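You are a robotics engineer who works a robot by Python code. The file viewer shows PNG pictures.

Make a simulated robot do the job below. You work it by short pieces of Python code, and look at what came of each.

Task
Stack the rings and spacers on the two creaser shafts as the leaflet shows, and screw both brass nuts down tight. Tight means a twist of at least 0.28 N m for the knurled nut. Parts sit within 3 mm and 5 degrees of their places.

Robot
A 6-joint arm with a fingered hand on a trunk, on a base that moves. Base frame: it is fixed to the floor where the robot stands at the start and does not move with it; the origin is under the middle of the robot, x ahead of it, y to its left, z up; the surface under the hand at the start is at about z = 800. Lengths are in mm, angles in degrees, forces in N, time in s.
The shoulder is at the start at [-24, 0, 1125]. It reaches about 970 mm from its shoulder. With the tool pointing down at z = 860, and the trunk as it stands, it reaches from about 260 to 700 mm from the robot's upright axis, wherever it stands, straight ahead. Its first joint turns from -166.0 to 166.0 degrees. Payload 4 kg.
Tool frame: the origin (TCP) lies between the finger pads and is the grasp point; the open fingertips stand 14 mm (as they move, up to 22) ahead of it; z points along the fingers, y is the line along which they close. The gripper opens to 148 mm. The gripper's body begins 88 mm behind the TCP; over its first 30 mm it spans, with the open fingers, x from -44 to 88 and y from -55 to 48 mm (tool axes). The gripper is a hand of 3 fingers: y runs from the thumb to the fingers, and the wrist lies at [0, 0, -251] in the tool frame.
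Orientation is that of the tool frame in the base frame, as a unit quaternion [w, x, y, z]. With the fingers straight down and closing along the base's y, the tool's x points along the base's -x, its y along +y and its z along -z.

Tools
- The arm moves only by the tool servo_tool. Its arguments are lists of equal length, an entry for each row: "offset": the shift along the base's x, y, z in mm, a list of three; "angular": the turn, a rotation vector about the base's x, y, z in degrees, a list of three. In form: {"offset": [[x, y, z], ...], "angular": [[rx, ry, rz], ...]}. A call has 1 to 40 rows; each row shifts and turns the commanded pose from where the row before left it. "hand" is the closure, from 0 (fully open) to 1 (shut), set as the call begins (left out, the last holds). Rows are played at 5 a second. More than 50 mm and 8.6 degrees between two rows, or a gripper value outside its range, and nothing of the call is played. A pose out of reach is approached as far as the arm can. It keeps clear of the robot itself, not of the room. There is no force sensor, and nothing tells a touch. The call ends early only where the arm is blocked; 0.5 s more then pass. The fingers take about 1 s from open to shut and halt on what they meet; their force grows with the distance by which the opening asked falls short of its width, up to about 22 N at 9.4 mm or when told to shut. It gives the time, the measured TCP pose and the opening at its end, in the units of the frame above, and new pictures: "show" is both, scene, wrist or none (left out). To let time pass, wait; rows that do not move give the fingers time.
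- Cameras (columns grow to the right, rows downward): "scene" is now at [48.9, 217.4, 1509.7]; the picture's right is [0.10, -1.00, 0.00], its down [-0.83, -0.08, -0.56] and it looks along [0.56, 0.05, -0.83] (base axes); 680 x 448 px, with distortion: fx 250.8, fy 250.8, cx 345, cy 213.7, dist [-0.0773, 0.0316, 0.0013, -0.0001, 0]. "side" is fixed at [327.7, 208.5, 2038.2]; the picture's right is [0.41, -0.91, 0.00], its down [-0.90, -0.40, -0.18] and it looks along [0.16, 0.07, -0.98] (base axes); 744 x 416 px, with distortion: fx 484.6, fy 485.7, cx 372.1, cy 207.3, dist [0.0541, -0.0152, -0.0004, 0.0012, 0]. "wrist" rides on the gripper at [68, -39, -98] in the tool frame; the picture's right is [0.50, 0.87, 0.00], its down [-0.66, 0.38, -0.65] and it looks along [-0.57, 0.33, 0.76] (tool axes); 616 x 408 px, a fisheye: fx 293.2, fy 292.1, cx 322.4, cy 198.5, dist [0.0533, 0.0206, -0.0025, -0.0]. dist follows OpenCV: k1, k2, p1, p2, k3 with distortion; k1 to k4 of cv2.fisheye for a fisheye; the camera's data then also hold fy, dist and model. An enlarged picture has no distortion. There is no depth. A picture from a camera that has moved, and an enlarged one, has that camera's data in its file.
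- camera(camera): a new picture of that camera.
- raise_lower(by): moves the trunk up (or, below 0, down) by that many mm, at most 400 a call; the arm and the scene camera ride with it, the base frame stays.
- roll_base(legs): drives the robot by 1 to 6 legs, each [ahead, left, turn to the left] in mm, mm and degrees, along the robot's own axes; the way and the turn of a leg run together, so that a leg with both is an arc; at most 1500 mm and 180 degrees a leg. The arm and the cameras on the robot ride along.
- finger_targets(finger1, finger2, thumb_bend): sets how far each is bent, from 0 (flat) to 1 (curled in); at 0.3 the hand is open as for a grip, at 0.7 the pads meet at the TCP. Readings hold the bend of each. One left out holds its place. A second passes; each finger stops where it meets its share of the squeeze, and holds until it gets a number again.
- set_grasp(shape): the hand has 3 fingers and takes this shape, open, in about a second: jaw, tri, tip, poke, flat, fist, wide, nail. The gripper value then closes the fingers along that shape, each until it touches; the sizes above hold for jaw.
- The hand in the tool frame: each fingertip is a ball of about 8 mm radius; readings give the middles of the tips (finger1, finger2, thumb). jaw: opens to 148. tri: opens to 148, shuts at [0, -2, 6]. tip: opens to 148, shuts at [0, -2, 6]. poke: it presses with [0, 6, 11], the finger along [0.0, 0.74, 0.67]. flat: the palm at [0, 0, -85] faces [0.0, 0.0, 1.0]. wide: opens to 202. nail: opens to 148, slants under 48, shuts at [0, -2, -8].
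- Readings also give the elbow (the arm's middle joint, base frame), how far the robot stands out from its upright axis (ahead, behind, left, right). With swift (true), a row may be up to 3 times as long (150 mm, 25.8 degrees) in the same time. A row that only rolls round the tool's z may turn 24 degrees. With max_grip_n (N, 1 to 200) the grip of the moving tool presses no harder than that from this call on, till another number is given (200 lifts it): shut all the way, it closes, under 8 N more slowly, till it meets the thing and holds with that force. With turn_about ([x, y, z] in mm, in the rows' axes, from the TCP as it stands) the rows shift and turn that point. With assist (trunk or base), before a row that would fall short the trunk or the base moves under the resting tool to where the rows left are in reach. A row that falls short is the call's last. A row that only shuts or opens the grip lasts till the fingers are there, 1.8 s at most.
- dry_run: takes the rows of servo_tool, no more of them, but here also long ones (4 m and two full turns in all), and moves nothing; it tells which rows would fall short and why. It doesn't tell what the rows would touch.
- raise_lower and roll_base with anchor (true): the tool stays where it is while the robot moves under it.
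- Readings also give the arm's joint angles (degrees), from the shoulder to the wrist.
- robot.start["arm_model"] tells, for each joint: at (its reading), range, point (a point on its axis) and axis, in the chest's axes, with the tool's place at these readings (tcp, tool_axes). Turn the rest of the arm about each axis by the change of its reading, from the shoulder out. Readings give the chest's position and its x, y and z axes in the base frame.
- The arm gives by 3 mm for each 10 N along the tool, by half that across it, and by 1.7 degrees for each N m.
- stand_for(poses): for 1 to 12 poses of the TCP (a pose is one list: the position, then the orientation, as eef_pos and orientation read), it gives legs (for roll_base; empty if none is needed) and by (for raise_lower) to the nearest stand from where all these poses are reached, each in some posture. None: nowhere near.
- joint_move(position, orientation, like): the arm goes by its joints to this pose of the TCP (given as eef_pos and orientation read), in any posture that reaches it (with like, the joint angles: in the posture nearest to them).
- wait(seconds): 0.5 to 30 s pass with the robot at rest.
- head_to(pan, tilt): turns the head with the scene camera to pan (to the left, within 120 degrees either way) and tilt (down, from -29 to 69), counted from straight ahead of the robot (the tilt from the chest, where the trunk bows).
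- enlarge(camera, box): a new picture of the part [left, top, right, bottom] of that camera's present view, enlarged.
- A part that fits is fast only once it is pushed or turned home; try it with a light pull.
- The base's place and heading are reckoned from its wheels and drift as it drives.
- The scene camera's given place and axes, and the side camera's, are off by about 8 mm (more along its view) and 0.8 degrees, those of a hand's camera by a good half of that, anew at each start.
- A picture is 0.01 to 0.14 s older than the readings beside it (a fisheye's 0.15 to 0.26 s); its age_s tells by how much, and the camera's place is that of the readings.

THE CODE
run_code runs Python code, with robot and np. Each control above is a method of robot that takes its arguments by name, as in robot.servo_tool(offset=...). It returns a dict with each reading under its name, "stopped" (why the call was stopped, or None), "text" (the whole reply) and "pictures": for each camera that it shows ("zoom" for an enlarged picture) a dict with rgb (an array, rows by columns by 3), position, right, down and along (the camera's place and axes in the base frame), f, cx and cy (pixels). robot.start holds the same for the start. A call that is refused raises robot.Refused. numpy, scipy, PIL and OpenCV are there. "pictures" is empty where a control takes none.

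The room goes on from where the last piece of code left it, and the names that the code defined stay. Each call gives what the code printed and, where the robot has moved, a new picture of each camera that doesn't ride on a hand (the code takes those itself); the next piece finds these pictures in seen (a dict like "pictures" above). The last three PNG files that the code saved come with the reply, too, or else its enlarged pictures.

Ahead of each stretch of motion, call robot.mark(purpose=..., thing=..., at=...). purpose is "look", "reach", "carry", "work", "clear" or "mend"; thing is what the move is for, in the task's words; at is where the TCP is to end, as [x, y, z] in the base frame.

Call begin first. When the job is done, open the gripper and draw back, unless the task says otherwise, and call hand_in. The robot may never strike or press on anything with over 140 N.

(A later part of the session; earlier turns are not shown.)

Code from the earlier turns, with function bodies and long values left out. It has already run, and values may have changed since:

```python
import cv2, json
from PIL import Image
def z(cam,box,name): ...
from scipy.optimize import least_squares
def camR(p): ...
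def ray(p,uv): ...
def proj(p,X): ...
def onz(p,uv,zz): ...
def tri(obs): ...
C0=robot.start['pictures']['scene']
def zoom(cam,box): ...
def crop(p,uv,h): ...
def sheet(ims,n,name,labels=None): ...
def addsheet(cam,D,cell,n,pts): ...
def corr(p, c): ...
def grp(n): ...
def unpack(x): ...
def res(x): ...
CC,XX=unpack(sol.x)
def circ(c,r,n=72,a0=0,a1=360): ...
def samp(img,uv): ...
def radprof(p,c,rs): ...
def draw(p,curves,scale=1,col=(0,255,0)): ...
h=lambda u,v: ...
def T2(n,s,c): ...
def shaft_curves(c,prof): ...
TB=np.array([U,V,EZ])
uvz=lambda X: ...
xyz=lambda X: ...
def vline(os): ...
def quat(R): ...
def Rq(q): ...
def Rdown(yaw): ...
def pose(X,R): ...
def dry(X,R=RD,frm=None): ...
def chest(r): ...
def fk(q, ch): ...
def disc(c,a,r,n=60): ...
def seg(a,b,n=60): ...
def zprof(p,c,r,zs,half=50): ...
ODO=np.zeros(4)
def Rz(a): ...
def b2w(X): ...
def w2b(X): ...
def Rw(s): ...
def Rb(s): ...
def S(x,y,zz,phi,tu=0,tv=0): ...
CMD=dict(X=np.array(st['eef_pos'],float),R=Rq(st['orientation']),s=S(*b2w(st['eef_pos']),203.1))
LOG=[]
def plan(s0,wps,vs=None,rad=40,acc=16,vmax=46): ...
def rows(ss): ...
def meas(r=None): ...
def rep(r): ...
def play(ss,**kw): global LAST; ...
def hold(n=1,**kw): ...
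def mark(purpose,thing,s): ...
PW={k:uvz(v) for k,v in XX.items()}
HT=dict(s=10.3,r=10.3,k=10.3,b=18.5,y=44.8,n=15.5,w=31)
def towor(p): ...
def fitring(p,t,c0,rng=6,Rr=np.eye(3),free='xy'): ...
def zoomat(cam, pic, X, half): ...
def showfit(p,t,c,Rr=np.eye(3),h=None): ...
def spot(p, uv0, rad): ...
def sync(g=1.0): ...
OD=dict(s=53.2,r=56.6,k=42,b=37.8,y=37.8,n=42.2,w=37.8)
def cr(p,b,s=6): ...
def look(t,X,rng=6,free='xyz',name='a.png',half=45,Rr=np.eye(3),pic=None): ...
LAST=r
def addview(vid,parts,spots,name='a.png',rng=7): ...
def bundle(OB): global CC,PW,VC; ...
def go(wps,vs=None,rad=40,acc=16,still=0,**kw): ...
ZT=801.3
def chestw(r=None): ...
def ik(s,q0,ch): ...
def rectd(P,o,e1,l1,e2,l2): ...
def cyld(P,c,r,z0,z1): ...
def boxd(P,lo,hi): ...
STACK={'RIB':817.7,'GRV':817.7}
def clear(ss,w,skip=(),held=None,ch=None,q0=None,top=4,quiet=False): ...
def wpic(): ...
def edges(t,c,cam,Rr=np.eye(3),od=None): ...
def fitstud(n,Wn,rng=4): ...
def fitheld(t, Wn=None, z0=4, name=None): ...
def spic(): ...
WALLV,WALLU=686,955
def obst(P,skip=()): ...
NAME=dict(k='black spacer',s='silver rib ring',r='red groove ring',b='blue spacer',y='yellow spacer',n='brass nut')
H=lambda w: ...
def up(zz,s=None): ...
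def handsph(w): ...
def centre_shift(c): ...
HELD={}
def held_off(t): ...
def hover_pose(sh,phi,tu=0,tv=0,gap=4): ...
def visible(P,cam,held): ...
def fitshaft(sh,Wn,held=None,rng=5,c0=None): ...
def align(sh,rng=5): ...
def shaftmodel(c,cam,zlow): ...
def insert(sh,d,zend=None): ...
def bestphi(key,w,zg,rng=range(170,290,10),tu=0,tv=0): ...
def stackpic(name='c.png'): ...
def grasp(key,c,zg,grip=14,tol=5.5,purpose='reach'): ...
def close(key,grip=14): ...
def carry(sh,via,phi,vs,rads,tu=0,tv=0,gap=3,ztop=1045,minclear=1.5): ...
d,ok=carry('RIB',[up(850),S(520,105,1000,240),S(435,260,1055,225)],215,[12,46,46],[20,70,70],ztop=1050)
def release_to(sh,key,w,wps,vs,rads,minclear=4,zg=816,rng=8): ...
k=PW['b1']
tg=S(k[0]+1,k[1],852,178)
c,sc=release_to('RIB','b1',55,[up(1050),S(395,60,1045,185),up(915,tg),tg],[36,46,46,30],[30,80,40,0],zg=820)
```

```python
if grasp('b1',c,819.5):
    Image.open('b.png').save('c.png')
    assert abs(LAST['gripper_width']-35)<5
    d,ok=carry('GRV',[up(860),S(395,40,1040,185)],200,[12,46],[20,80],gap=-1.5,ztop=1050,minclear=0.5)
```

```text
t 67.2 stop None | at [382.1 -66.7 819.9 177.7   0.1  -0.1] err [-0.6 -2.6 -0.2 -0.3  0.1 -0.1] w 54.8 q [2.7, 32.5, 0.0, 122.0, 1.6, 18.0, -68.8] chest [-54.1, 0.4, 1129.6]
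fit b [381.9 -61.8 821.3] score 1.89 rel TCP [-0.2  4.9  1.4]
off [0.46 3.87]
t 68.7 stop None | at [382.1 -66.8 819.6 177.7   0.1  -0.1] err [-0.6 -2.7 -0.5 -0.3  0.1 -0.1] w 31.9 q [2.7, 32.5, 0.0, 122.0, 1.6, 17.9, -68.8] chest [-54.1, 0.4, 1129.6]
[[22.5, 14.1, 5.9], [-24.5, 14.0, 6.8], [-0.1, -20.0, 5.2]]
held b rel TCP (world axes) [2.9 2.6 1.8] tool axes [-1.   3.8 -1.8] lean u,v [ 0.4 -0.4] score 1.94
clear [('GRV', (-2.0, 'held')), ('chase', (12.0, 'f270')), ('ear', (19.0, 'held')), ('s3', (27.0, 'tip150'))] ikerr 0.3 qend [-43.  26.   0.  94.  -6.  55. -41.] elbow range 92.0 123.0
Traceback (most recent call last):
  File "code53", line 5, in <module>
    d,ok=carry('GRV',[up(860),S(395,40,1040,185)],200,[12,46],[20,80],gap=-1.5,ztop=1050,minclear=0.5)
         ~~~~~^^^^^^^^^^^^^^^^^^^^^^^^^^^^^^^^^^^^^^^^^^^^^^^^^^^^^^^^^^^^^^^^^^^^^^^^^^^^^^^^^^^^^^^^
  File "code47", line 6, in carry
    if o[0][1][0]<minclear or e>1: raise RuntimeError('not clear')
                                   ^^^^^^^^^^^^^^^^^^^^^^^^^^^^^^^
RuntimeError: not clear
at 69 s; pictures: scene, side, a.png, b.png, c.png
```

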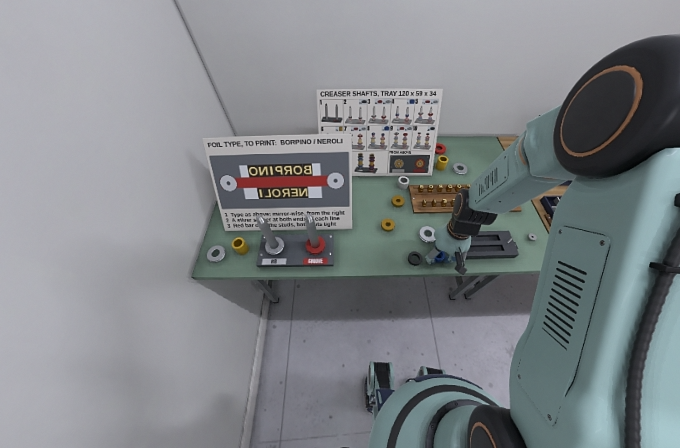

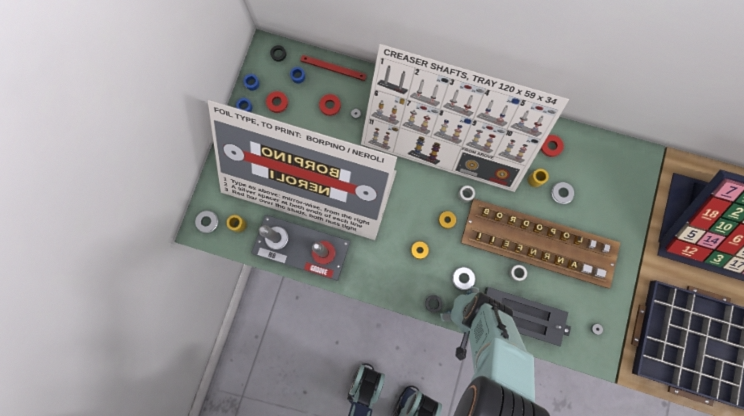

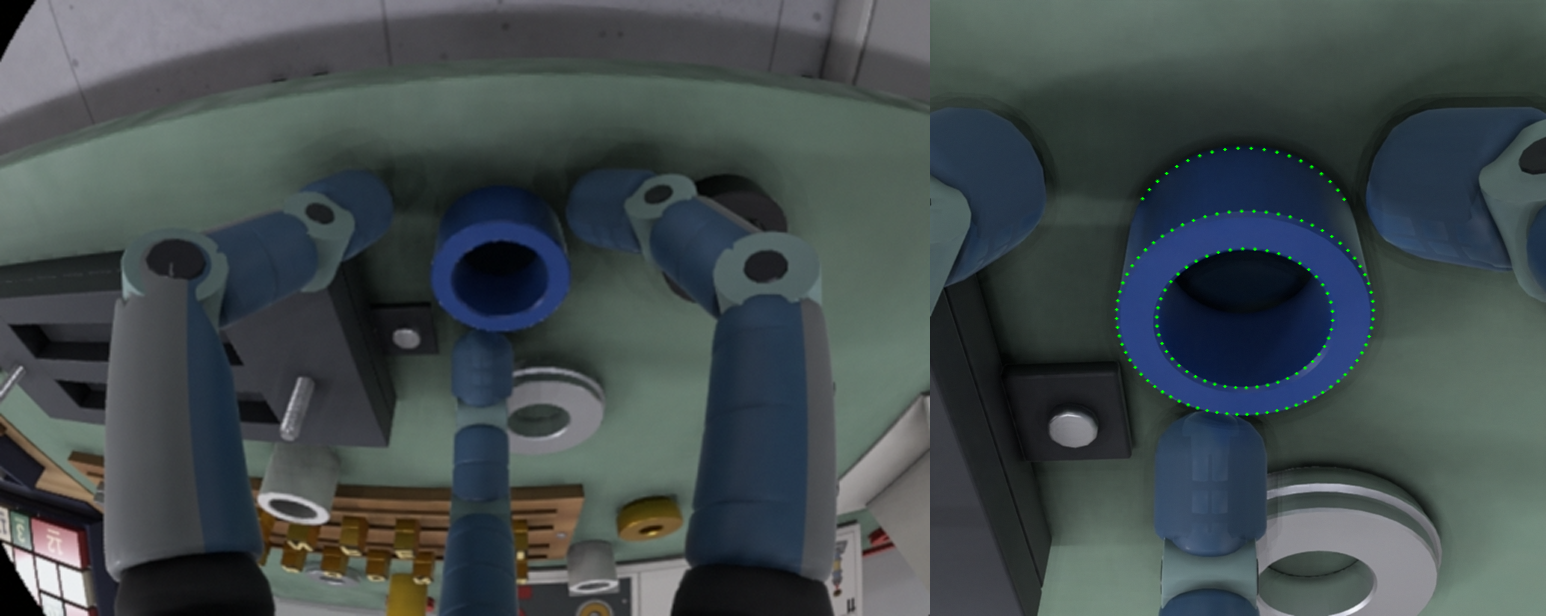

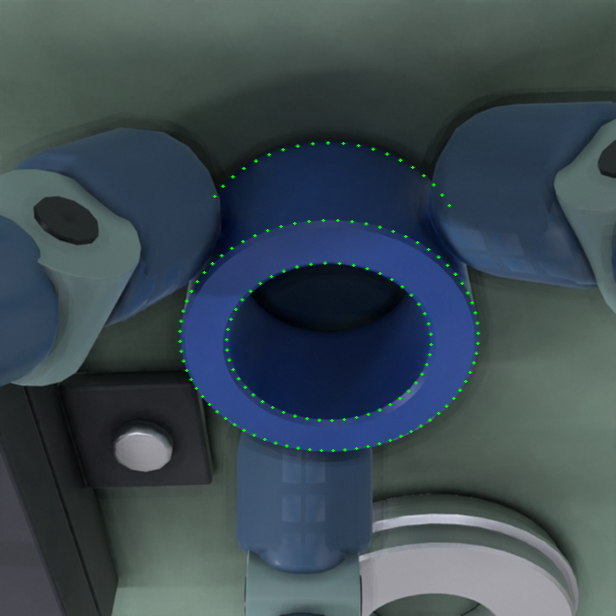

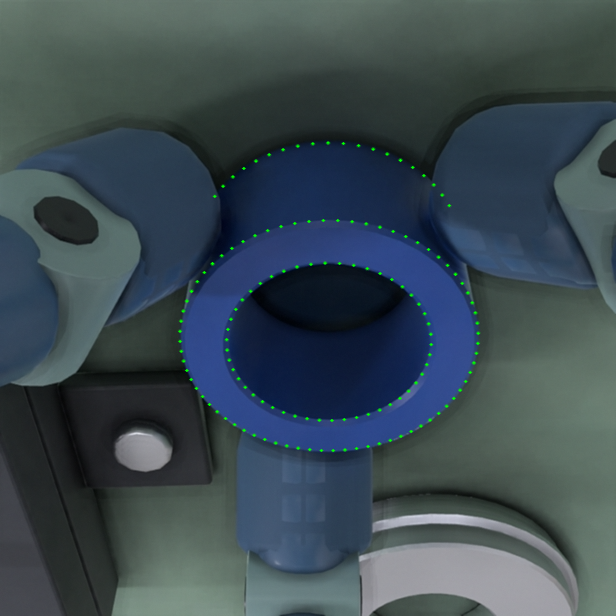

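```python
def carry(sh,via,phi,vs,rads,tu=0,tv=0,gap=2,ztop=1045,minclear=6):
    t=HELD['t'];tg=hover_pose(sh,phi,tu,tv,gap)+S(1,0,0,0)
    wps=list(via)+[up(max(ztop,tg[2]+25),tg),tg]
    ss=plan(CMD['s'],wps,list(vs)+[46,14],list(rads)+[30,0]);o,e,q=clear([s for s in ss[1:] if np.linalg.norm((s-tg)[:2])>5],OD[t],held=t);o2,e2,q=clear([tg,up(max(918,STACK[sh]+18),tg)],OD[t],skip=[sh],q0=q)
    if min(o[0][1][0],o2[0][1][0])<minclear or max(e,e2)>1: raise RuntimeError('not clear')
    mark('carry',NAME[t],up(max(918,STACK[sh]+18),tg));play(list(ss)+[ss[-1]]*2)
    d,sc,Rr=align(sh);lean=np.degrees(np.arccos(Rr[2,2]))
    ok=sc>0.65 and np.linalg.norm(d)<4.5 and lean<3;print('ok',ok);return d,ok
d,ok=carry('GRV',[up(860),S(395,40,1040,185)],200,[12,46],[20,80],gap=1.5,ztop=1050)
if ok: insert('GRV',d)
```

```text
clear [('chase', (13.0, 'f270')), ('ear', (20.0, 'held')), ('s3', (28.0, 'tip150')), ('k3', (28.0, 'tip30'))] ikerr 0.0 qend [-43.  23.   0.  93.  -6.  59. -41.] elbow range 93.0 123.0
clear [('RIB', (72.0, 'body')), ('foil', (78.0, 'f150')), ('plate', (86.0, 'tip30')), ('foilbase', (110.0, 'tip150'))] ikerr 0.1 qend [-42.  33.   0.  97.  -7.  44. -40.] elbow range 94.0 97.0
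t 72.6 stop None | at [ 414.3  300.3 1011.7  199.7    0.1    0.1] err [-0.8 -2.2  0.5 -0.3  0.1  0.1] w 31.9 q [-42.7, 25.3, 0.0, 93.8, -6.3, 55.7, -40.7] chest [-54.1, 0.4, 1129.6]
held b rel TCP (world axes) [1.7 3.8 3.4] tool axes [-1.   4.  -3.4] lean u,v [1.3 1.4] score 1.77
stud [415.4 305.8 993. ] 0.83 stud-ring [ -0.4   2.  -12.8]
ok True
t 74.8 stop None | at [413.1 302.1 918.  199.7   0.1   0.2] err [-1.6 -2.4  0.  -0.3  0.1  0.2] w 31.9 q [-42.2, 33.3, 0.0, 97.4, -7.4, 44.0, -39.5] chest [-54.1, 0.3, 1129.6]
[[20.5, 12.5, 5.2], [-23.8, 12.7, 5.1], [-0.4, -18.9, 5.5]]
at 75 s; pictures: scene, side, a.png, b.png
```

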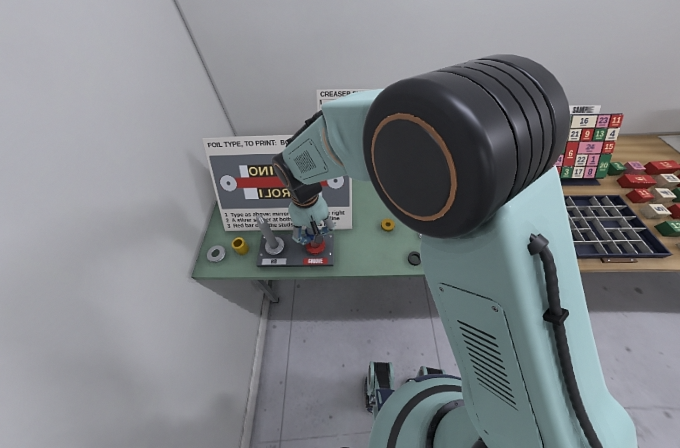

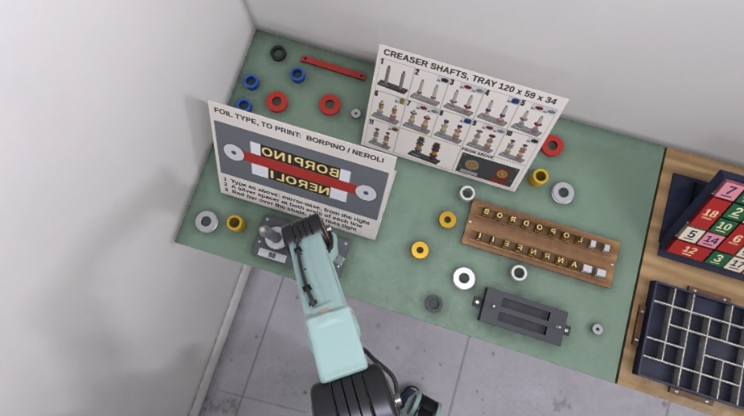

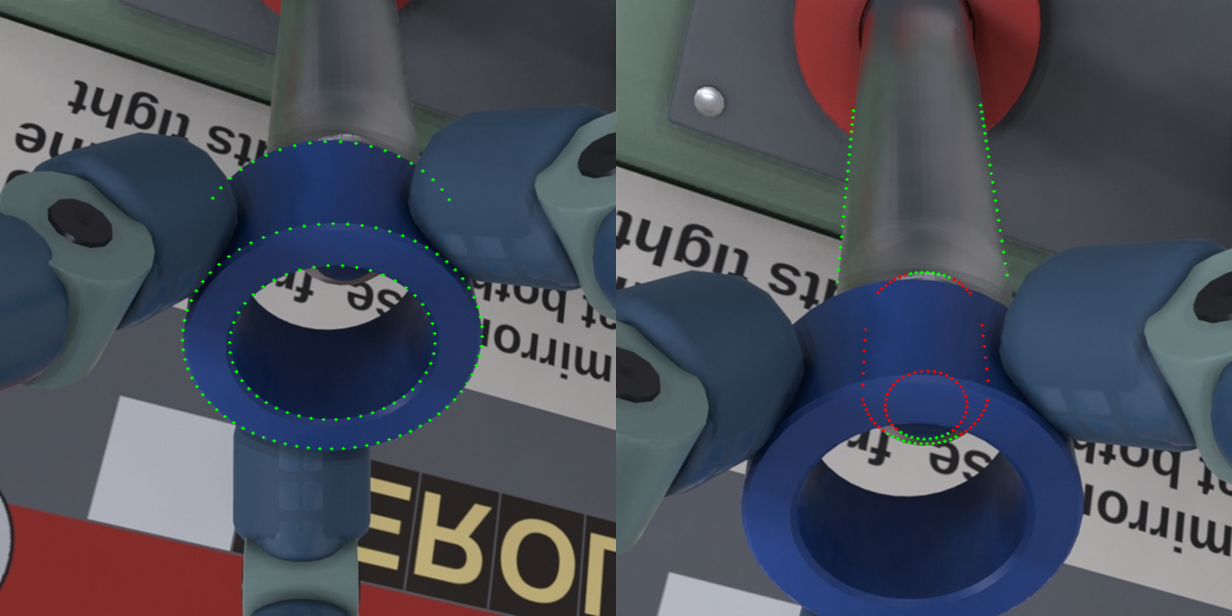

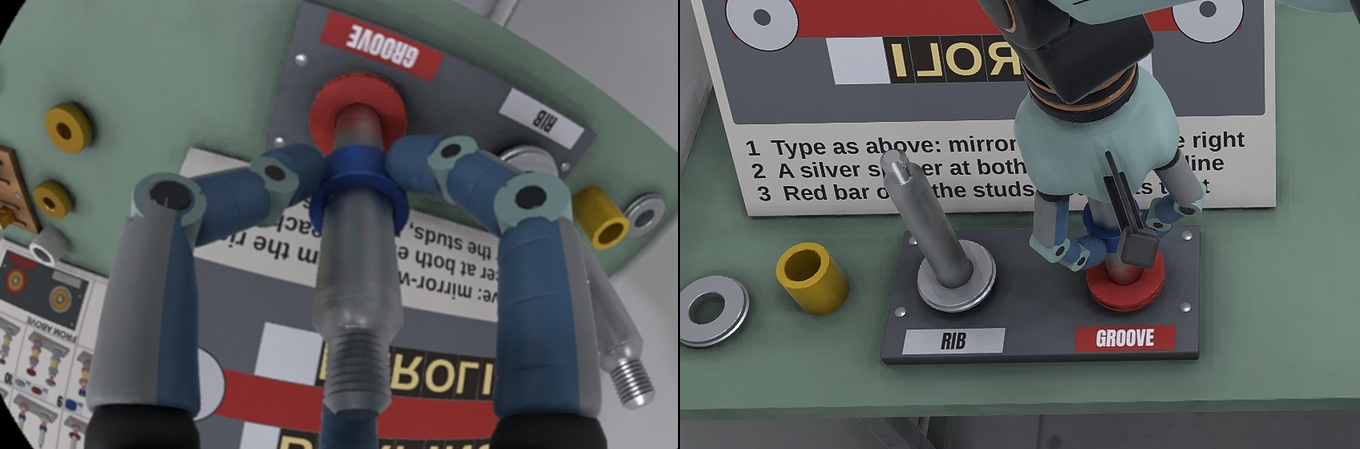

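```python
def standch(u,v,th=0,dz=0):
    c,R=chest(robot.start);M=Rz(th);return np.array([u,v,dz])+M@(c-[-3.1,-.2,0]),M@R
chL=standch(150,312);print(chL[0])
q0=[-25,55,0,40,0,70,-50]
def tiltpose(key,zc,phi,tu,tv):
    # the fingertips' middle on the part's axis at height zc
    s=S(0,0,0,phi,tu,tv);s[:3]=np.r_[PW[key][:2],zc]-Rw(s)@[1.1,.5,5.5];return s
for phi in(200,210,220,310,320,-15,-20):
  for tu,tv in[(0,-5),(0,-8),(3,-7)]:
    print(phi,tu,tv,end=' ');s=tiltpose('b4',814,phi,tu,tv)
    clear([s],52,skip=['b4'],ch=chL,q0=[-25,55,0,40,0,70,(205-phi)*1.0-55],top=4)
```

```text
[  99.   312.6 1129.6]
200 0 -5 clear [('wallL', (2.0, 'f30')), ('b2', (2.0, 'f150')), ('foil', (16.0, 'fore')), ('r2', (19.0, 'f270'))] ikerr 0.2 qend [-26.  61.   0.  57.   1.  53. -55.] elbow range 57.0 57.0
200 0 -8 clear [('b2', (2.0, 'f150')), ('wallL', (5.0, 'f30')), ('foil', (16.0, 'fore')), ('r2', (17.0, 'f270'))] ikerr 0.0 qend [-25.  60.   0.  59.   5.  51. -58.] elbow range 59.0 59.0
200 3 -7 clear [('b2', (1.0, 'f150')), ('wallL', (4.0, 'f30')), ('r2', (17.0, 'f270')), ('foil', (20.0, 'fore'))] ikerr 0.2 qend [-25.  62.   0.  53.   5.  57. -58.] elbow range 53.0 53.0
210 0 -5 clear [('b2', (7.0, 'f150')), ('wallL', (11.0, 'f30')), ('r2', (13.0, 'f270')), ('foil', (16.0, 'fore'))] ikerr 0.2 qend [-26.  61.   0.  57.   1.  53. -65.] elbow range 57.0 57.0
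210 0 -8 clear [('b2', (7.0, 'f150')), ('r2', (11.0, 'f270')), ('wallL', (14.0, 'f30')), ('foil', (16.0, 'fore'))] ikerr 0.0 qend [-25.  60.   0.  59.   5.  51. -68.] elbow range 59.0 59.0
210 3 -7 clear [('b2', (6.0, 'f150')), ('r2', (11.0, 'f270')), ('wallL', (13.0, 'f150')), ('foil', (19.0, 'fore'))] ikerr 0.2 qend [-25.  62.   0.  53.   5.  57. -68.] elbow range 53.0 53.0
220 0 -5 clear [('wallL', (2.0, 'f150')), ('r2', (9.0, 'f270')), ('b2', (14.0, 'f150')), ('foil', (16.0, 'fore'))] ikerr 0.2 qend [-26.  61.   0.  57.   1.  53. -75.] elbow range 57.0 57.0
220 0 -8 clear [('wallL', (5.0, 'f150')), ('r2', (6.0, 'f270')), ('b2', (14.0, 'f150')), ('foil', (16.0, 'fore'))] ikerr 0.0 qend [-25.  60.   0.  59.   5.  51. -78.] elbow range 59.0 59.0
220 3 -7 clear [('wallL', (3.0, 'f150')), ('r2', (6.0, 'f270')), ('b2', (13.0, 'f150')), ('foil', (19.0, 'fore'))] ikerr 0.2 qend [-25.  63.   0.  53.   5.  57. -78.] elbow range 53.0 53.0
310 0 -5 clear [('wallL', (-8.0, 'f150')), ('b2', (0.0, 'f270')), ('foil', (16.0, 'fore')), ('foilbase', (23.0, 'f30'))] ikerr 0.2 qend [ -27.   61.    0.   57.    1.   53. -164.] elbow range 57.0 57.0
310 0 -8 clear [('wallL', (-5.0, 'f150')), ('b2', (0.0, 'f270')), ('foil', (16.0, 'fore')), ('foilbase', (22.0, 'f30'))] ikerr 0.0 qend [ -26.   60.    0.   59.    5.   51. -168.] elbow range 59.0 59.0
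310 3 -7 clear [('wallL', (-6.0, 'f150')), ('b2', (-2.0, 'f270')), ('foil', (19.0, 'fore')), ('foilbase', (23.0, 'f30'))] ikerr 0.2 qend [ -25.   62.    0.   53.    5.   57. -168.] elbow range 53.0 53.0
320 0 -5 clear [('wallL', (0.0, 'f150')), ('b2', (4.0, 'f270')), ('foil', (16.0, 'fore')), ('r2', (20.0, 'f30'))] ikerr 8.5 qend [ -27.   61.    0.   57.    1.   53. -172.] elbow range 57.0 57.0
320 0 -8 clear [('wallL', (3.0, 'f150')), ('b2', (4.0, 'f270')), ('foil', (16.0, 'fore')), ('r2', (19.0, 'f30'))] ikerr 20.3 qend [ -26.   60.    0.   59.    5.   51. -172.] elbow range 59.0 59.0
320 3 -7 clear [('wallL', (2.0, 'f150')), ('b2', (2.0, 'f270')), ('foil', (19.0, 'fore')), ('r2', (19.0, 'f30'))] ikerr 19.4 qend [ -25.   62.    0.   53.    5.   57. -172.] elbow range 53.0 53.0
-15 0 -5 clear [('wallL', (-4.0, 'f270')), ('r2', (9.0, 'f30')), ('foil', (15.0, 'fore')), ('b2', (19.0, 'f270'))] ikerr 0.2 qend [-27.  61.   0.  57.   1.  53. 161.] elbow range 57.0 57.0
-15 0 -8 clear [('wallL', (-1.0, 'f270')), ('r2', (7.0, 'f30')), ('foil', (16.0, 'fore')), ('b2', (19.0, 'f270'))] ikerr 0.0 qend [-26.  60.   0.  59.   5.  51. 157.] elbow range 59.0 59.0
-15 3 -7 clear [('wallL', (-2.0, 'f270')), ('r2', (7.0, 'f30')), ('b2', (18.0, 'f270')), ('foil', (19.0, 'fore'))] ikerr 0.2 qend [-25.  62.   0.  54.   5.  57. 157.] elbow range 54.0 54.0
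-20 0 -5 clear [('wallL', (0.0, 'f270')), ('r2', (10.0, 'f30')), ('foil', (15.0, 'fore')), ('b2', (16.0, 'f270'))] ikerr 0.2 qend [-27.  61.   0.  57.   1.  53. 166.] elbow range 57.0 57.0
-20 0 -8 clear [('wallL', (3.0, 'f270')), ('r2', (8.0, 'f30')), ('foil', (16.0, 'fore')), ('b2', (16.0, 'f270'))] ikerr 0.0 qend [-26.  60.   0.  59.   5.  51. 162.] elbow range 59.0 59.0
-20 3 -7 clear [('wallL', (2.0, 'f270')), ('r2', (8.0, 'f30')), ('b2', (15.0, 'f270')), ('foil', (19.0, 'fore'))] ikerr 0.2 qend [-25.  62.   0.  54.   5.  57. 162.] elbow range 54.0 54.0
at 75 s; pictures: none, as the robot has not moved
```

```python
pts0,axs0,_,_=fk(robot.start['joint angles'],chest(robot.start));Cb=corr(C0,CC['scene'])
a=pts0[5];e=(pts0[4]-pts0[5]);e/=np.linalg.norm(e)
for uv in[(912,212),(960,228),(1050,244),(1150,262),(1250,280),(1350,296),(905,8),(790,212),(760,110),(800,26)]:
    d=ray(Cb,h(*uv))[0];n=np.cross(d,e);n/=np.linalg.norm(n);w=Cb['position']-a
    t=np.linalg.lstsq(np.c_[e,-d],w,rcond=None)[0]
    print(uv,'along',t[0].round(),'dist',abs(w@n).round(),'n',n.round(2))
print(axs0[5])
Image.fromarray(zoom('scene',[330,50,560,330])['rgb']).save('a.png')
Image.fromarray(zoom('side',[270,190,420,416])['rgb']).save('b.png')
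```

```text
(912, 212) along 49.0 dist 37.0 n [-0.49  0.1  -0.87]
(960, 228) along 75.0 dist 40.0 n [-0.49  0.12 -0.86]
(1050, 244) along 110.0 dist 39.0 n [-0.49  0.11 -0.86]
(1150, 262) along 139.0 dist 39.0 n [-0.49  0.11 -0.86]
(1250, 280) along 160.0 dist 39.0 n [-0.49  0.11 -0.86]
(1350, 296) along 176.0 dist 39.0 n [-0.49  0.11 -0.86]
(905, 8) along 28.0 dist 35.0 n [-0.29 -0.25 -0.92]
(790, 212) along -34.0 dist 49.0 n [-0.51  0.16 -0.84]
(760, 110) along -91.0 dist 4.0 n [-0.39 -0.1  -0.92]
(800, 26) along -40.0 dist 39.0 n [-0.28 -0.27 -0.92]
[-0.53  0.85 -0.  ]
at 75 s; pictures: a.png, b.png
```

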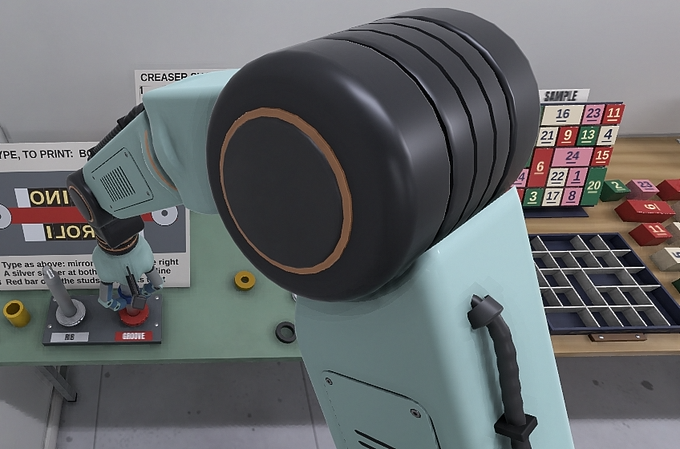

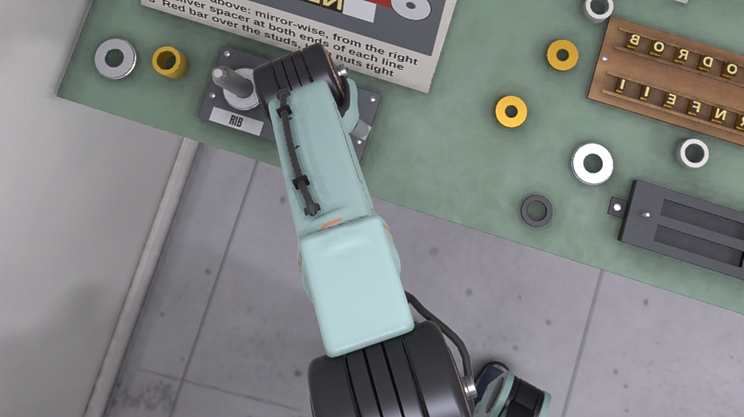

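```python
mark('clear','blue spacer',up(1090));hold(1,hand=H(54));STACK['GRV']+=HT['b']
s=up(1090);s[3]=210
go([up(1030),s],[36,40],rad=20)
def robw(r=None):
    x,y,hd=(r or LAST)['robot x, y, heading'];p=b2w([x,y,0]);return p[0],p[1],hd-7+ODO[3]
def leg_to(u,v,th):
    u0,v0,t0=robw();dt=th-t0;d=Rz(-(t0+dt/2))@[u-u0,v-v0,0];return [float(d[0]),float(d[1]),float(dt)]
print(robw(),leg_to(158,312,0))
robot.mark(purpose='reach',thing='blue spacer',at=[float(v) for v in w2b([725,634,820]).round()])
r=robot.roll_base(legs=[leg_to(158,312,0)],anchor=True);LAST=r;LOG.append(r);print(r['text']);print(robw(),meas())
```

```text
t 76.0 stop None | at [413.2 302.5 917.9 199.7   0.1   0.1] err [-1.5 -2.  -0.1 -0.3  0.1  0.1] w 54.5 q [-42.2, 33.3, 0.0, 97.4, -7.4, 44.0, -39.5] chest [-54.0, 0.4, 1129.6]
t 78.0 stop None | at [ 413.   304.7 1091.3  209.7    0.2   -0.1] err [-1.7  0.2  1.3 -0.3  0.2 -0.1] w 54.0 q [-43.8, 20.4, 0.0, 87.7, -5.4, 66.6, -51.0] chest [-54.0, 0.4, 1129.6]
(np.float64(-3.1012669387691276), np.float64(0.17928573422769278), np.float64(-7.0)) [141.76458139879438, 321.07410284125615, 7.0]
t: 85.6
eef_pos: [375.4, 348.4, 1090.6]
orientation: [-0.002, -0.054, 0.999, 0.002]
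gripper_width: 54.0
shape: jaw
bend: [0.55, 0.55, 0.56]
fingertips: [[30.6, 17.5, 6.4], [-29.9, 17.5, 5.6], [0.5, -35.4, 5.4]]
joint angles: [2.2, -18.3, 0.0, 134.3, 0.5, 56.5, -92.4]
elbow: [66.2, 328.9, 1498.6]
trunk travel left (down, up): [-275.0, 42.0]
robot x, y, heading: [128.0, 328.9, 6.6]
stands out: [319.0, 278.0, 334.0, 260.0]
chest position: [72.0, 324.6, 1128.8]
chest axes: [[0.9853, 0.1085, -0.1323], [-0.1094, 0.994, 0.0003], [0.1316, 0.0142, 0.9912]]
head pan, tilt: [5.5, 56.0]
(np.float64(167.12873445604222), np.float64(310.8491533189719), np.float64(-0.40000000000000036)) [ 415.06  300.05 1090.6   209.19    0.21   -0.24]
at 86 s; pictures: scene, side
```

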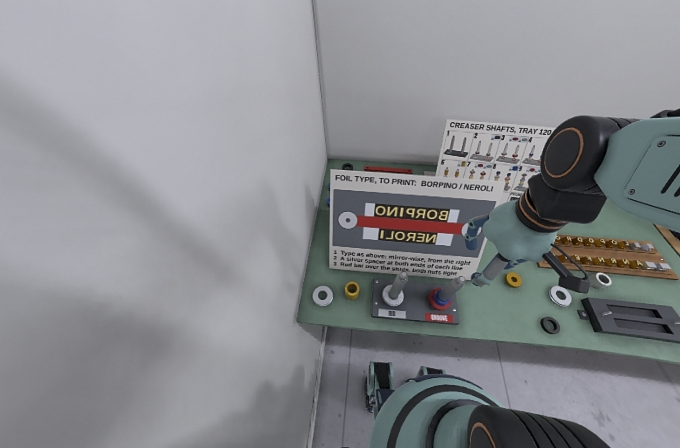

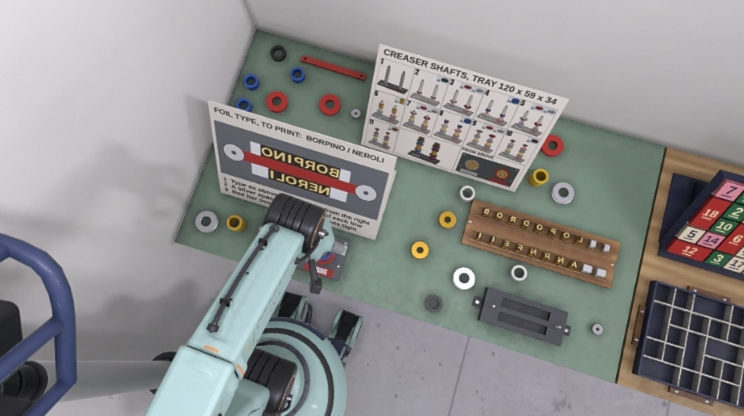

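```python
def towor(p):
    q=dict(p);fixed=abs(p['position'][2]-2038.2)<1
    M=TB if fixed else Rz(ODO[3])@TB;q['position']=M@np.array(p['position'])+(0 if fixed else ODO[:3])
    for k in('right','down','along'): q[k]=M@np.array(p[k])
    return q
def reloc(wparts,sparts,studs=('GRV','RIB'),rng=12,apply=True):
    global ODO
    Wn=wpic();Cn=spic();A=[];B=[];Wt=[];ims=[]
    for n in studs:
        c,sc,im=fitshaft(n,Wn,None,rng);print('w',n,(c-PW[n]).round(1),round(sc,2));A.append(c);B.append(PW[n]);Wt.append(1.5);ims.append(cv2.resize(im,(330,330)))
    for cam,pic,L in(('wrist',Wn,wparts),('scene',Cn,sparts)):
        for n in L:
            pc=corr(zoomat(cam,pic,PW[n],50),CC[cam]);c,sc=fitring(pc,n[0],PW[n],rng);print(cam[0],n,(c-PW[n]).round(1),round(sc,2))
            A.append(c);B.append(PW[n]);Wt.append(1 if cam=='wrist' else .6);ims.append(cv2.resize(showfit(pc,n[0],c),(330,330)))
    sheet(ims,4,'a.png');A=np.array(A);B=np.array(B);Wt=np.array(Wt)
    f=lambda x:(((A@Rz(x[2]).T)[:,:2]+x[:2]-B[:,:2])*Wt[:,None]).ravel()
    o=least_squares(f,np.zeros(3),loss='soft_l1');print('fix',o.x,'res',o.fun.round(1))
    if apply:
        x=o.x;ODO=np.r_[Rz(x[2])@ODO[:3]+[x[0],x[1],0],ODO[3]+x[2]]
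        CMD['X']=np.array(LAST['eef_pos'],float);CMD['R']=Rq(LAST['orientation']);CMD['s']=meas()
        print('ODO',ODO,'robot',np.round(robw(),1),'hand',meas().round(1),'shoulder',fk(LAST['joint angles'],chestw())[0][1])
reloc(['n2'],['s1','y1','k3','n2','s3'])
```

```text
w GRV [-0.6 -1.2  0. ] 1.17
w RIB [ 1.6 -9.6  0. ] 0.27
w n2 [-1.5 -0.1  0. ] 1.88
s s1 [0.1 2.  0. ] 2.19
s y1 [-0.3  1.9  0. ] 1.87
s k3 [-2.6  1.7  0. ] 1.74
s n2 [-2.1  1.2  0. ] 1.97
s s3 [-2.3  1.   0. ] 2.12
fix [ 1.98 -1.86  0.29] res [ -0.3  -1.4   2.2 -14.1   0.1   0.6  -0.7   1.3  -0.7   1.3  -0.4   1.1  -0.3   1.1  -0.1   0.9]
ODO [ 1.98 -1.86  0.    0.29] robot [167.5 309.8  -0.1] hand [ 415.5  300.3 1090.6  209.5    0.2   -0.2] shoulder [ 141.15  311.89 1124.83]
at 86 s; pictures: a.png
```

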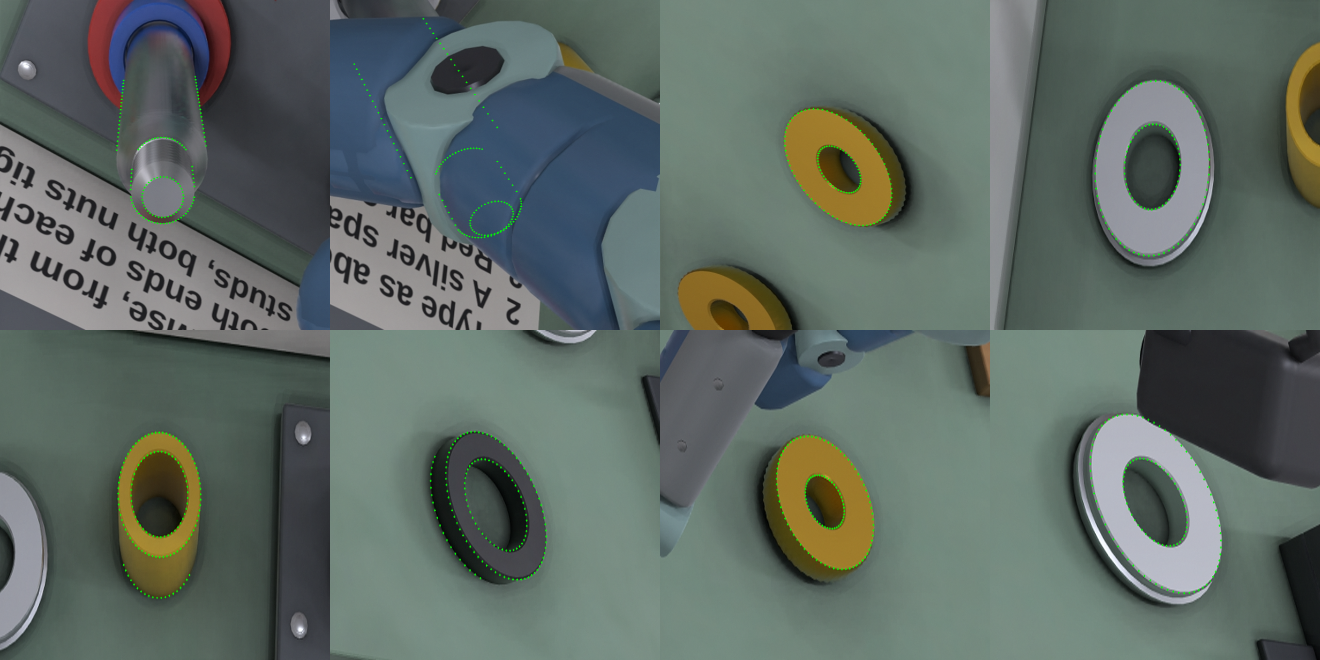

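```python
Cn=spic()
pA=corr(zoomat('scene',Cn,[760,640,950],150),CC['scene']);pB=corr(zoomat('scene',Cn,[400,660,800],120),CC['scene'])
wl=[seg(np.array([330,WALLV,ZT]),np.array([955,WALLV,ZT]),300),seg(np.array([955,WALLV,ZT]),np.array([955,WALLV,1300]),200),seg(np.array([955,WALLV,ZT]),np.array([955,0,ZT]),300),seg(np.array([639,614,1066]),np.array([639,193,1066]),300),seg(np.array([639,614,1066]),np.array([486,614,ZT]),200)]
Image.fromarray(draw(pA,wl,2)).save('a.png');Image.fromarray(draw(pB,wl,1.5)).save('b.png')
Sn=corr(towor(robot.camera(camera='side')['pictures']['side']),CC['side'])
pC=corr(zoomat('side',Sn,[800,620,850],190),CC['side']);Image.fromarray(draw(pC,wl+[circ(PW[n],OD[n[0]]/2) for n in('b2','b3','b4','k4','r2','r3')],2)).save('c.png')
```

```text
at 86 s; pictures: a.png, b.png, c.png
```

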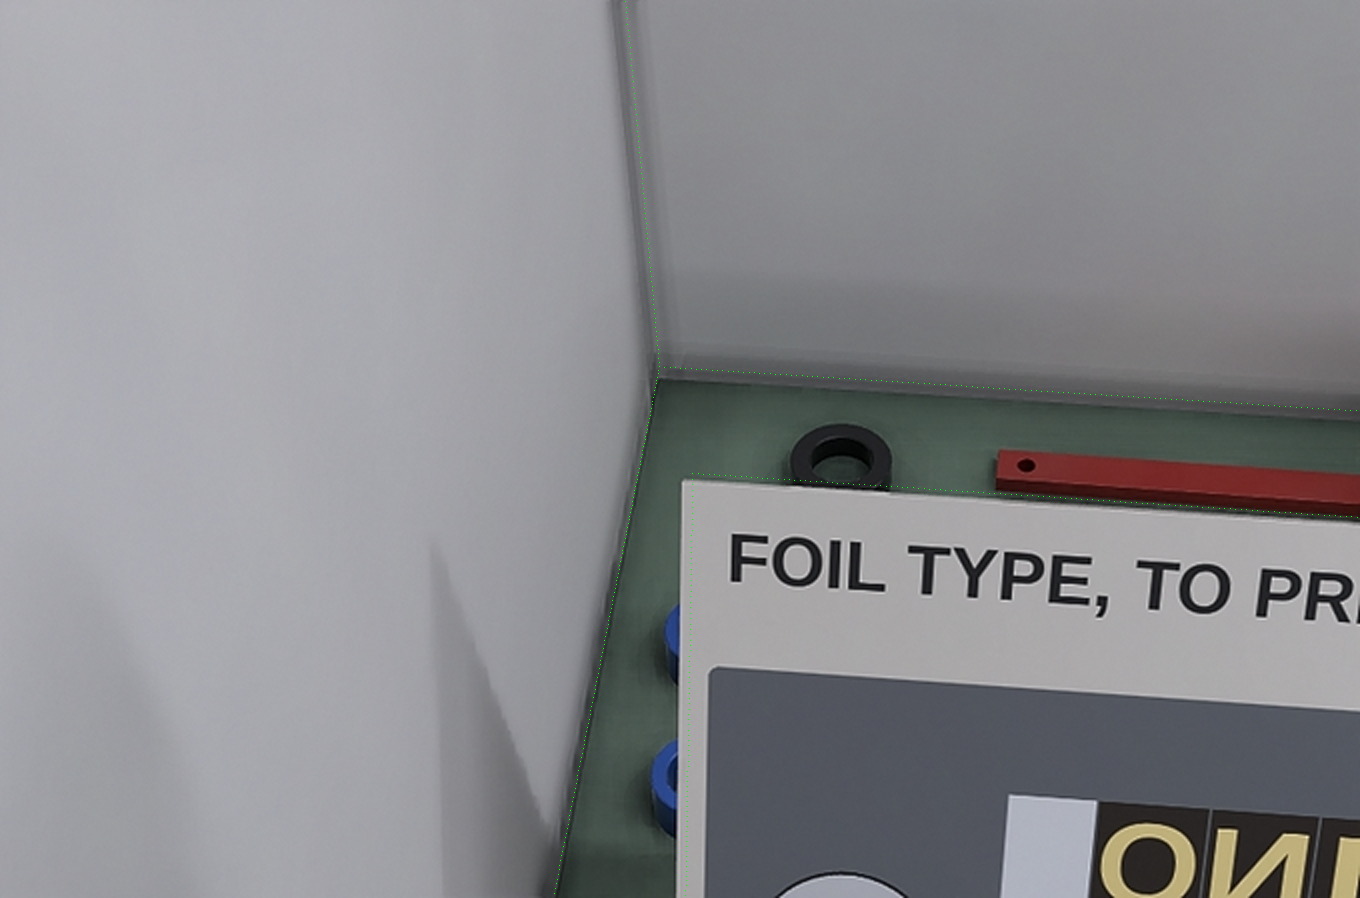

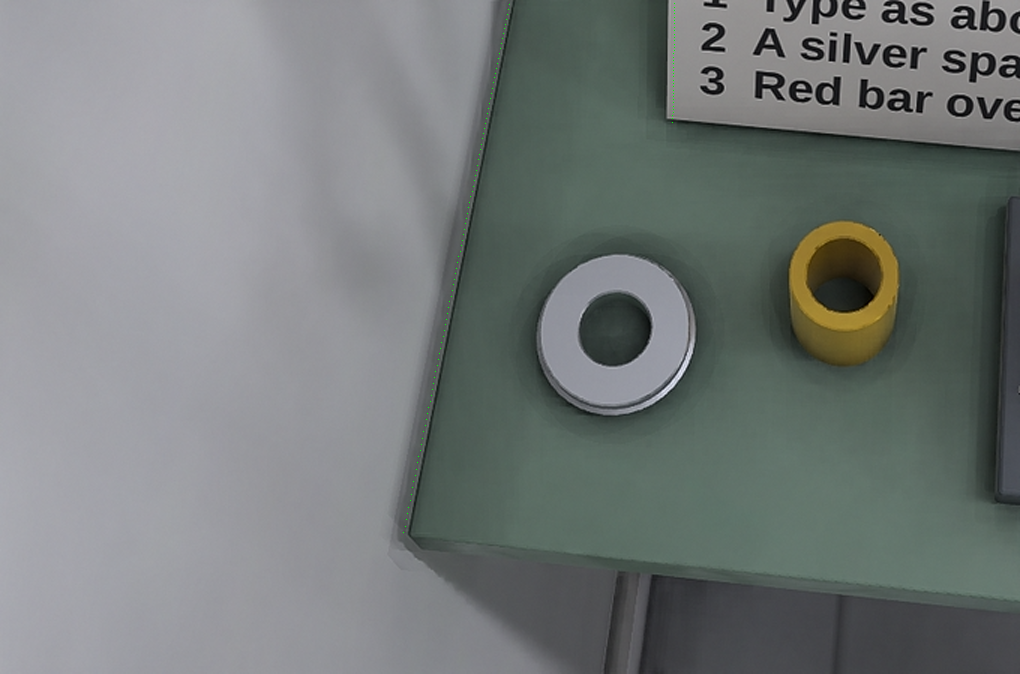

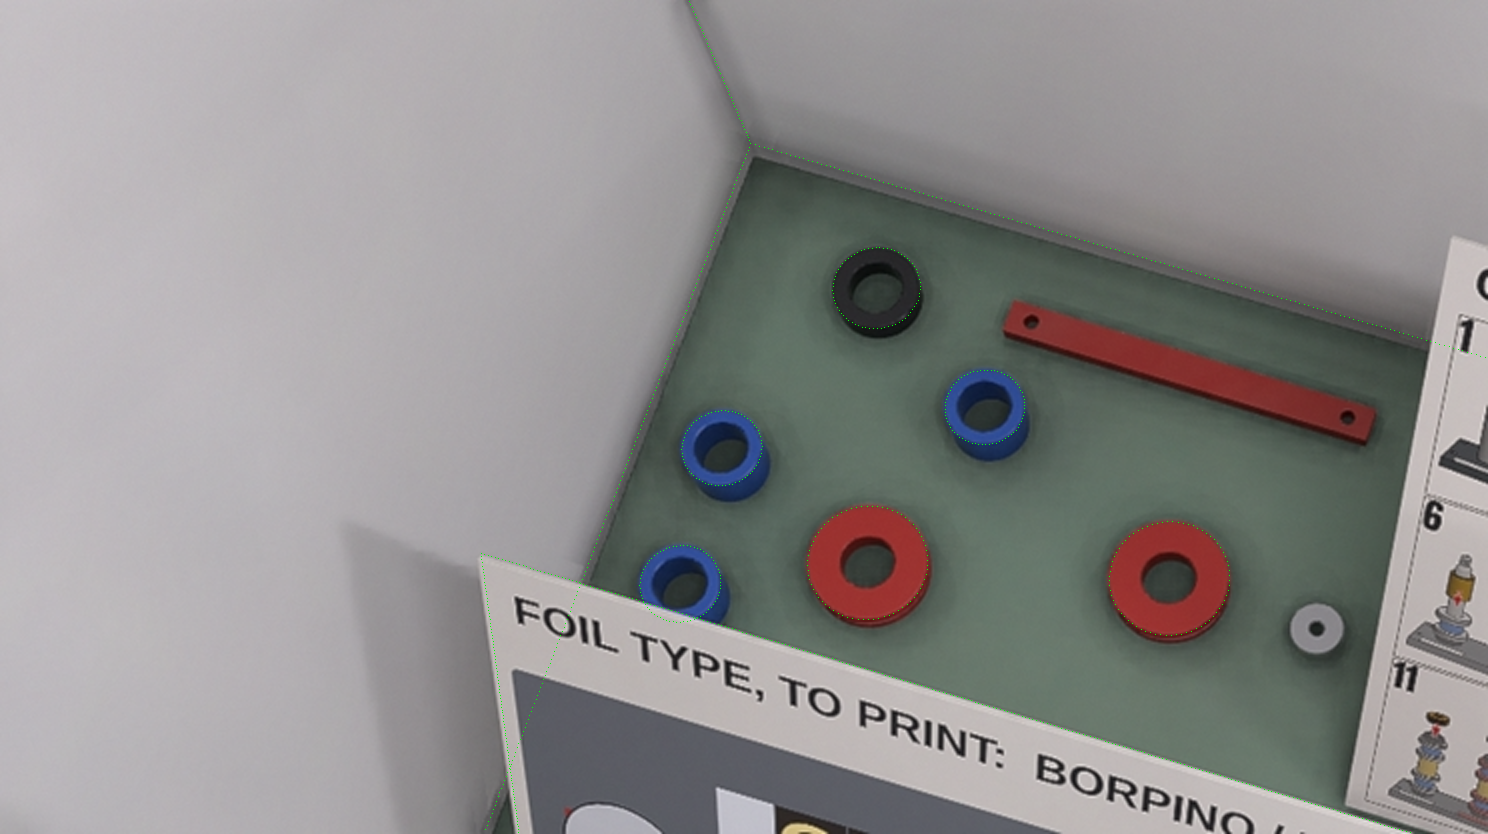

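```python
def dense(ss,s0=None,n=3):
    P=np.vstack([CMD['s'] if s0 is None else s0,ss]);return np.vstack([np.linspace(a,b,n+1)[1:] for a,b in zip(P[:-1],P[1:])])
def dryss(ss):
    if len(ss)>40: ss=np.vstack([ss[1::2],ss[-1:]])
    o,a=rows(ss);return robot.dry_run(offset=o,angular=a)['text'].split('\n')[0]
tgG=tiltpose('b4',814.5,210,3,-5);tg=up(856,tgG);print(tgG)
wps=[S(560,440,1135,210,0,0),S(752,540,1125,210,-2,-3),S(768,575,950,210,0,-5),S(735,625,885,210,3,-5),tg]
ssb4=plan(CMD['s'],wps,[46,46,36,25,18],[80,70,50,20,0]);print(len(ssb4))
o,e,q=clear(dense(ssb4),52,top=5);print(dryss(np.vstack([ssb4,tgG])));clear([tgG],52,skip=['b4'],q0=q,top=5)
```

```text
[726.13 632.62 819.87 210.     3.    -5.  ]
22
clear [('wallL', (11.0, 'f150')), ('b4', (22.0, 'tip270')), ('foil', (28.0, 'cam')), ('b2', (29.0, 'tip150')), ('r2', (37.0, 'tip270'))] ikerr 0.3 qend [-27.  58.   0.  57.   3.  59. -65.] elbow range 54.0 134.0
every row is in reach
clear [('b2', (6.0, 'f150')), ('wallL', (11.0, 'f150')), ('r2', (13.0, 'f270')), ('foil', (23.0, 'fore')), ('foilbase', (32.0, 'tip30'))] ikerr 0.0 qend [-27.  61.   0.  56.   3.  56. -65.] elbow range 56.0 56.0
at 86 s; pictures: scene, side
```

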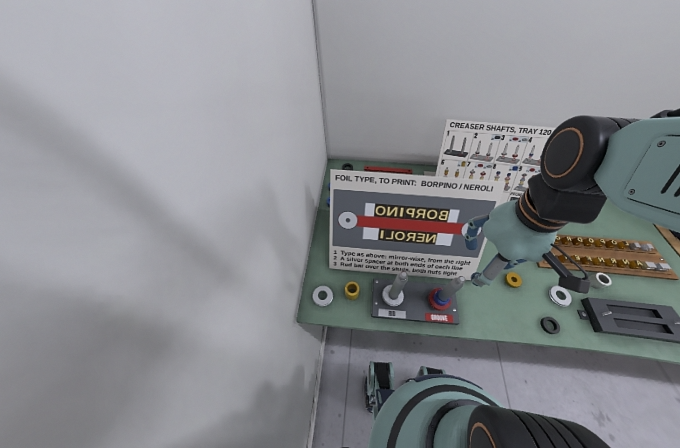

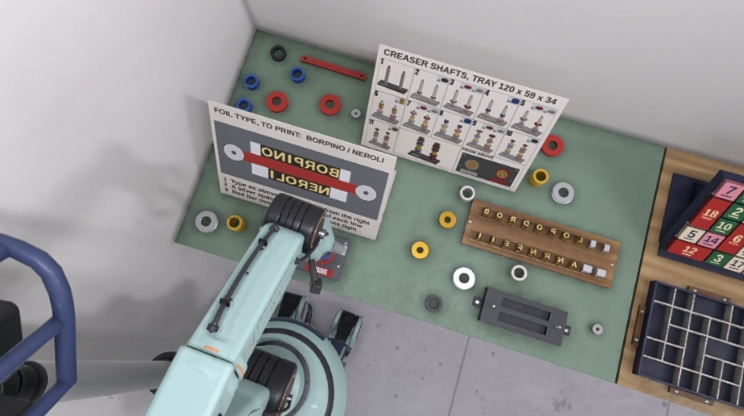

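```python
wps[-1]=tg-S(0,5,0,0);wps[-2]=wps[-2]-S(0,3,0,0)
ssb4=plan(CMD['s'],wps,[46,46,36,25,18],[80,70,50,20,0])
mark('reach','blue spacer',tgG);r=play(list(ssb4)+[ssb4[-1]]*2)
c,sc=look('b',PW['b4'],8,free='xyz')
Cn=spic();Image.fromarray(zoomat('scene',Cn,[640,600,1080],170)['rgb']).save('b.png')
```

```text
t 90.3 stop None | at [725.2 628.7 856.2 209.8   2.7  -4.9] err [-0.9  1.1  0.2 -0.2 -0.3  0.1] w 54.0 q [-26.9, 57.0, 0.0, 58.3, 2.4, 58.2, -64.8] chest [71.8, 325.0, 1128.8]
fit b [722.8 637.1 821.6] score 1.83 rel TCP [ -2.4   8.5 -34.6]
at 90 s; pictures: scene, side, a.png, b.png
```

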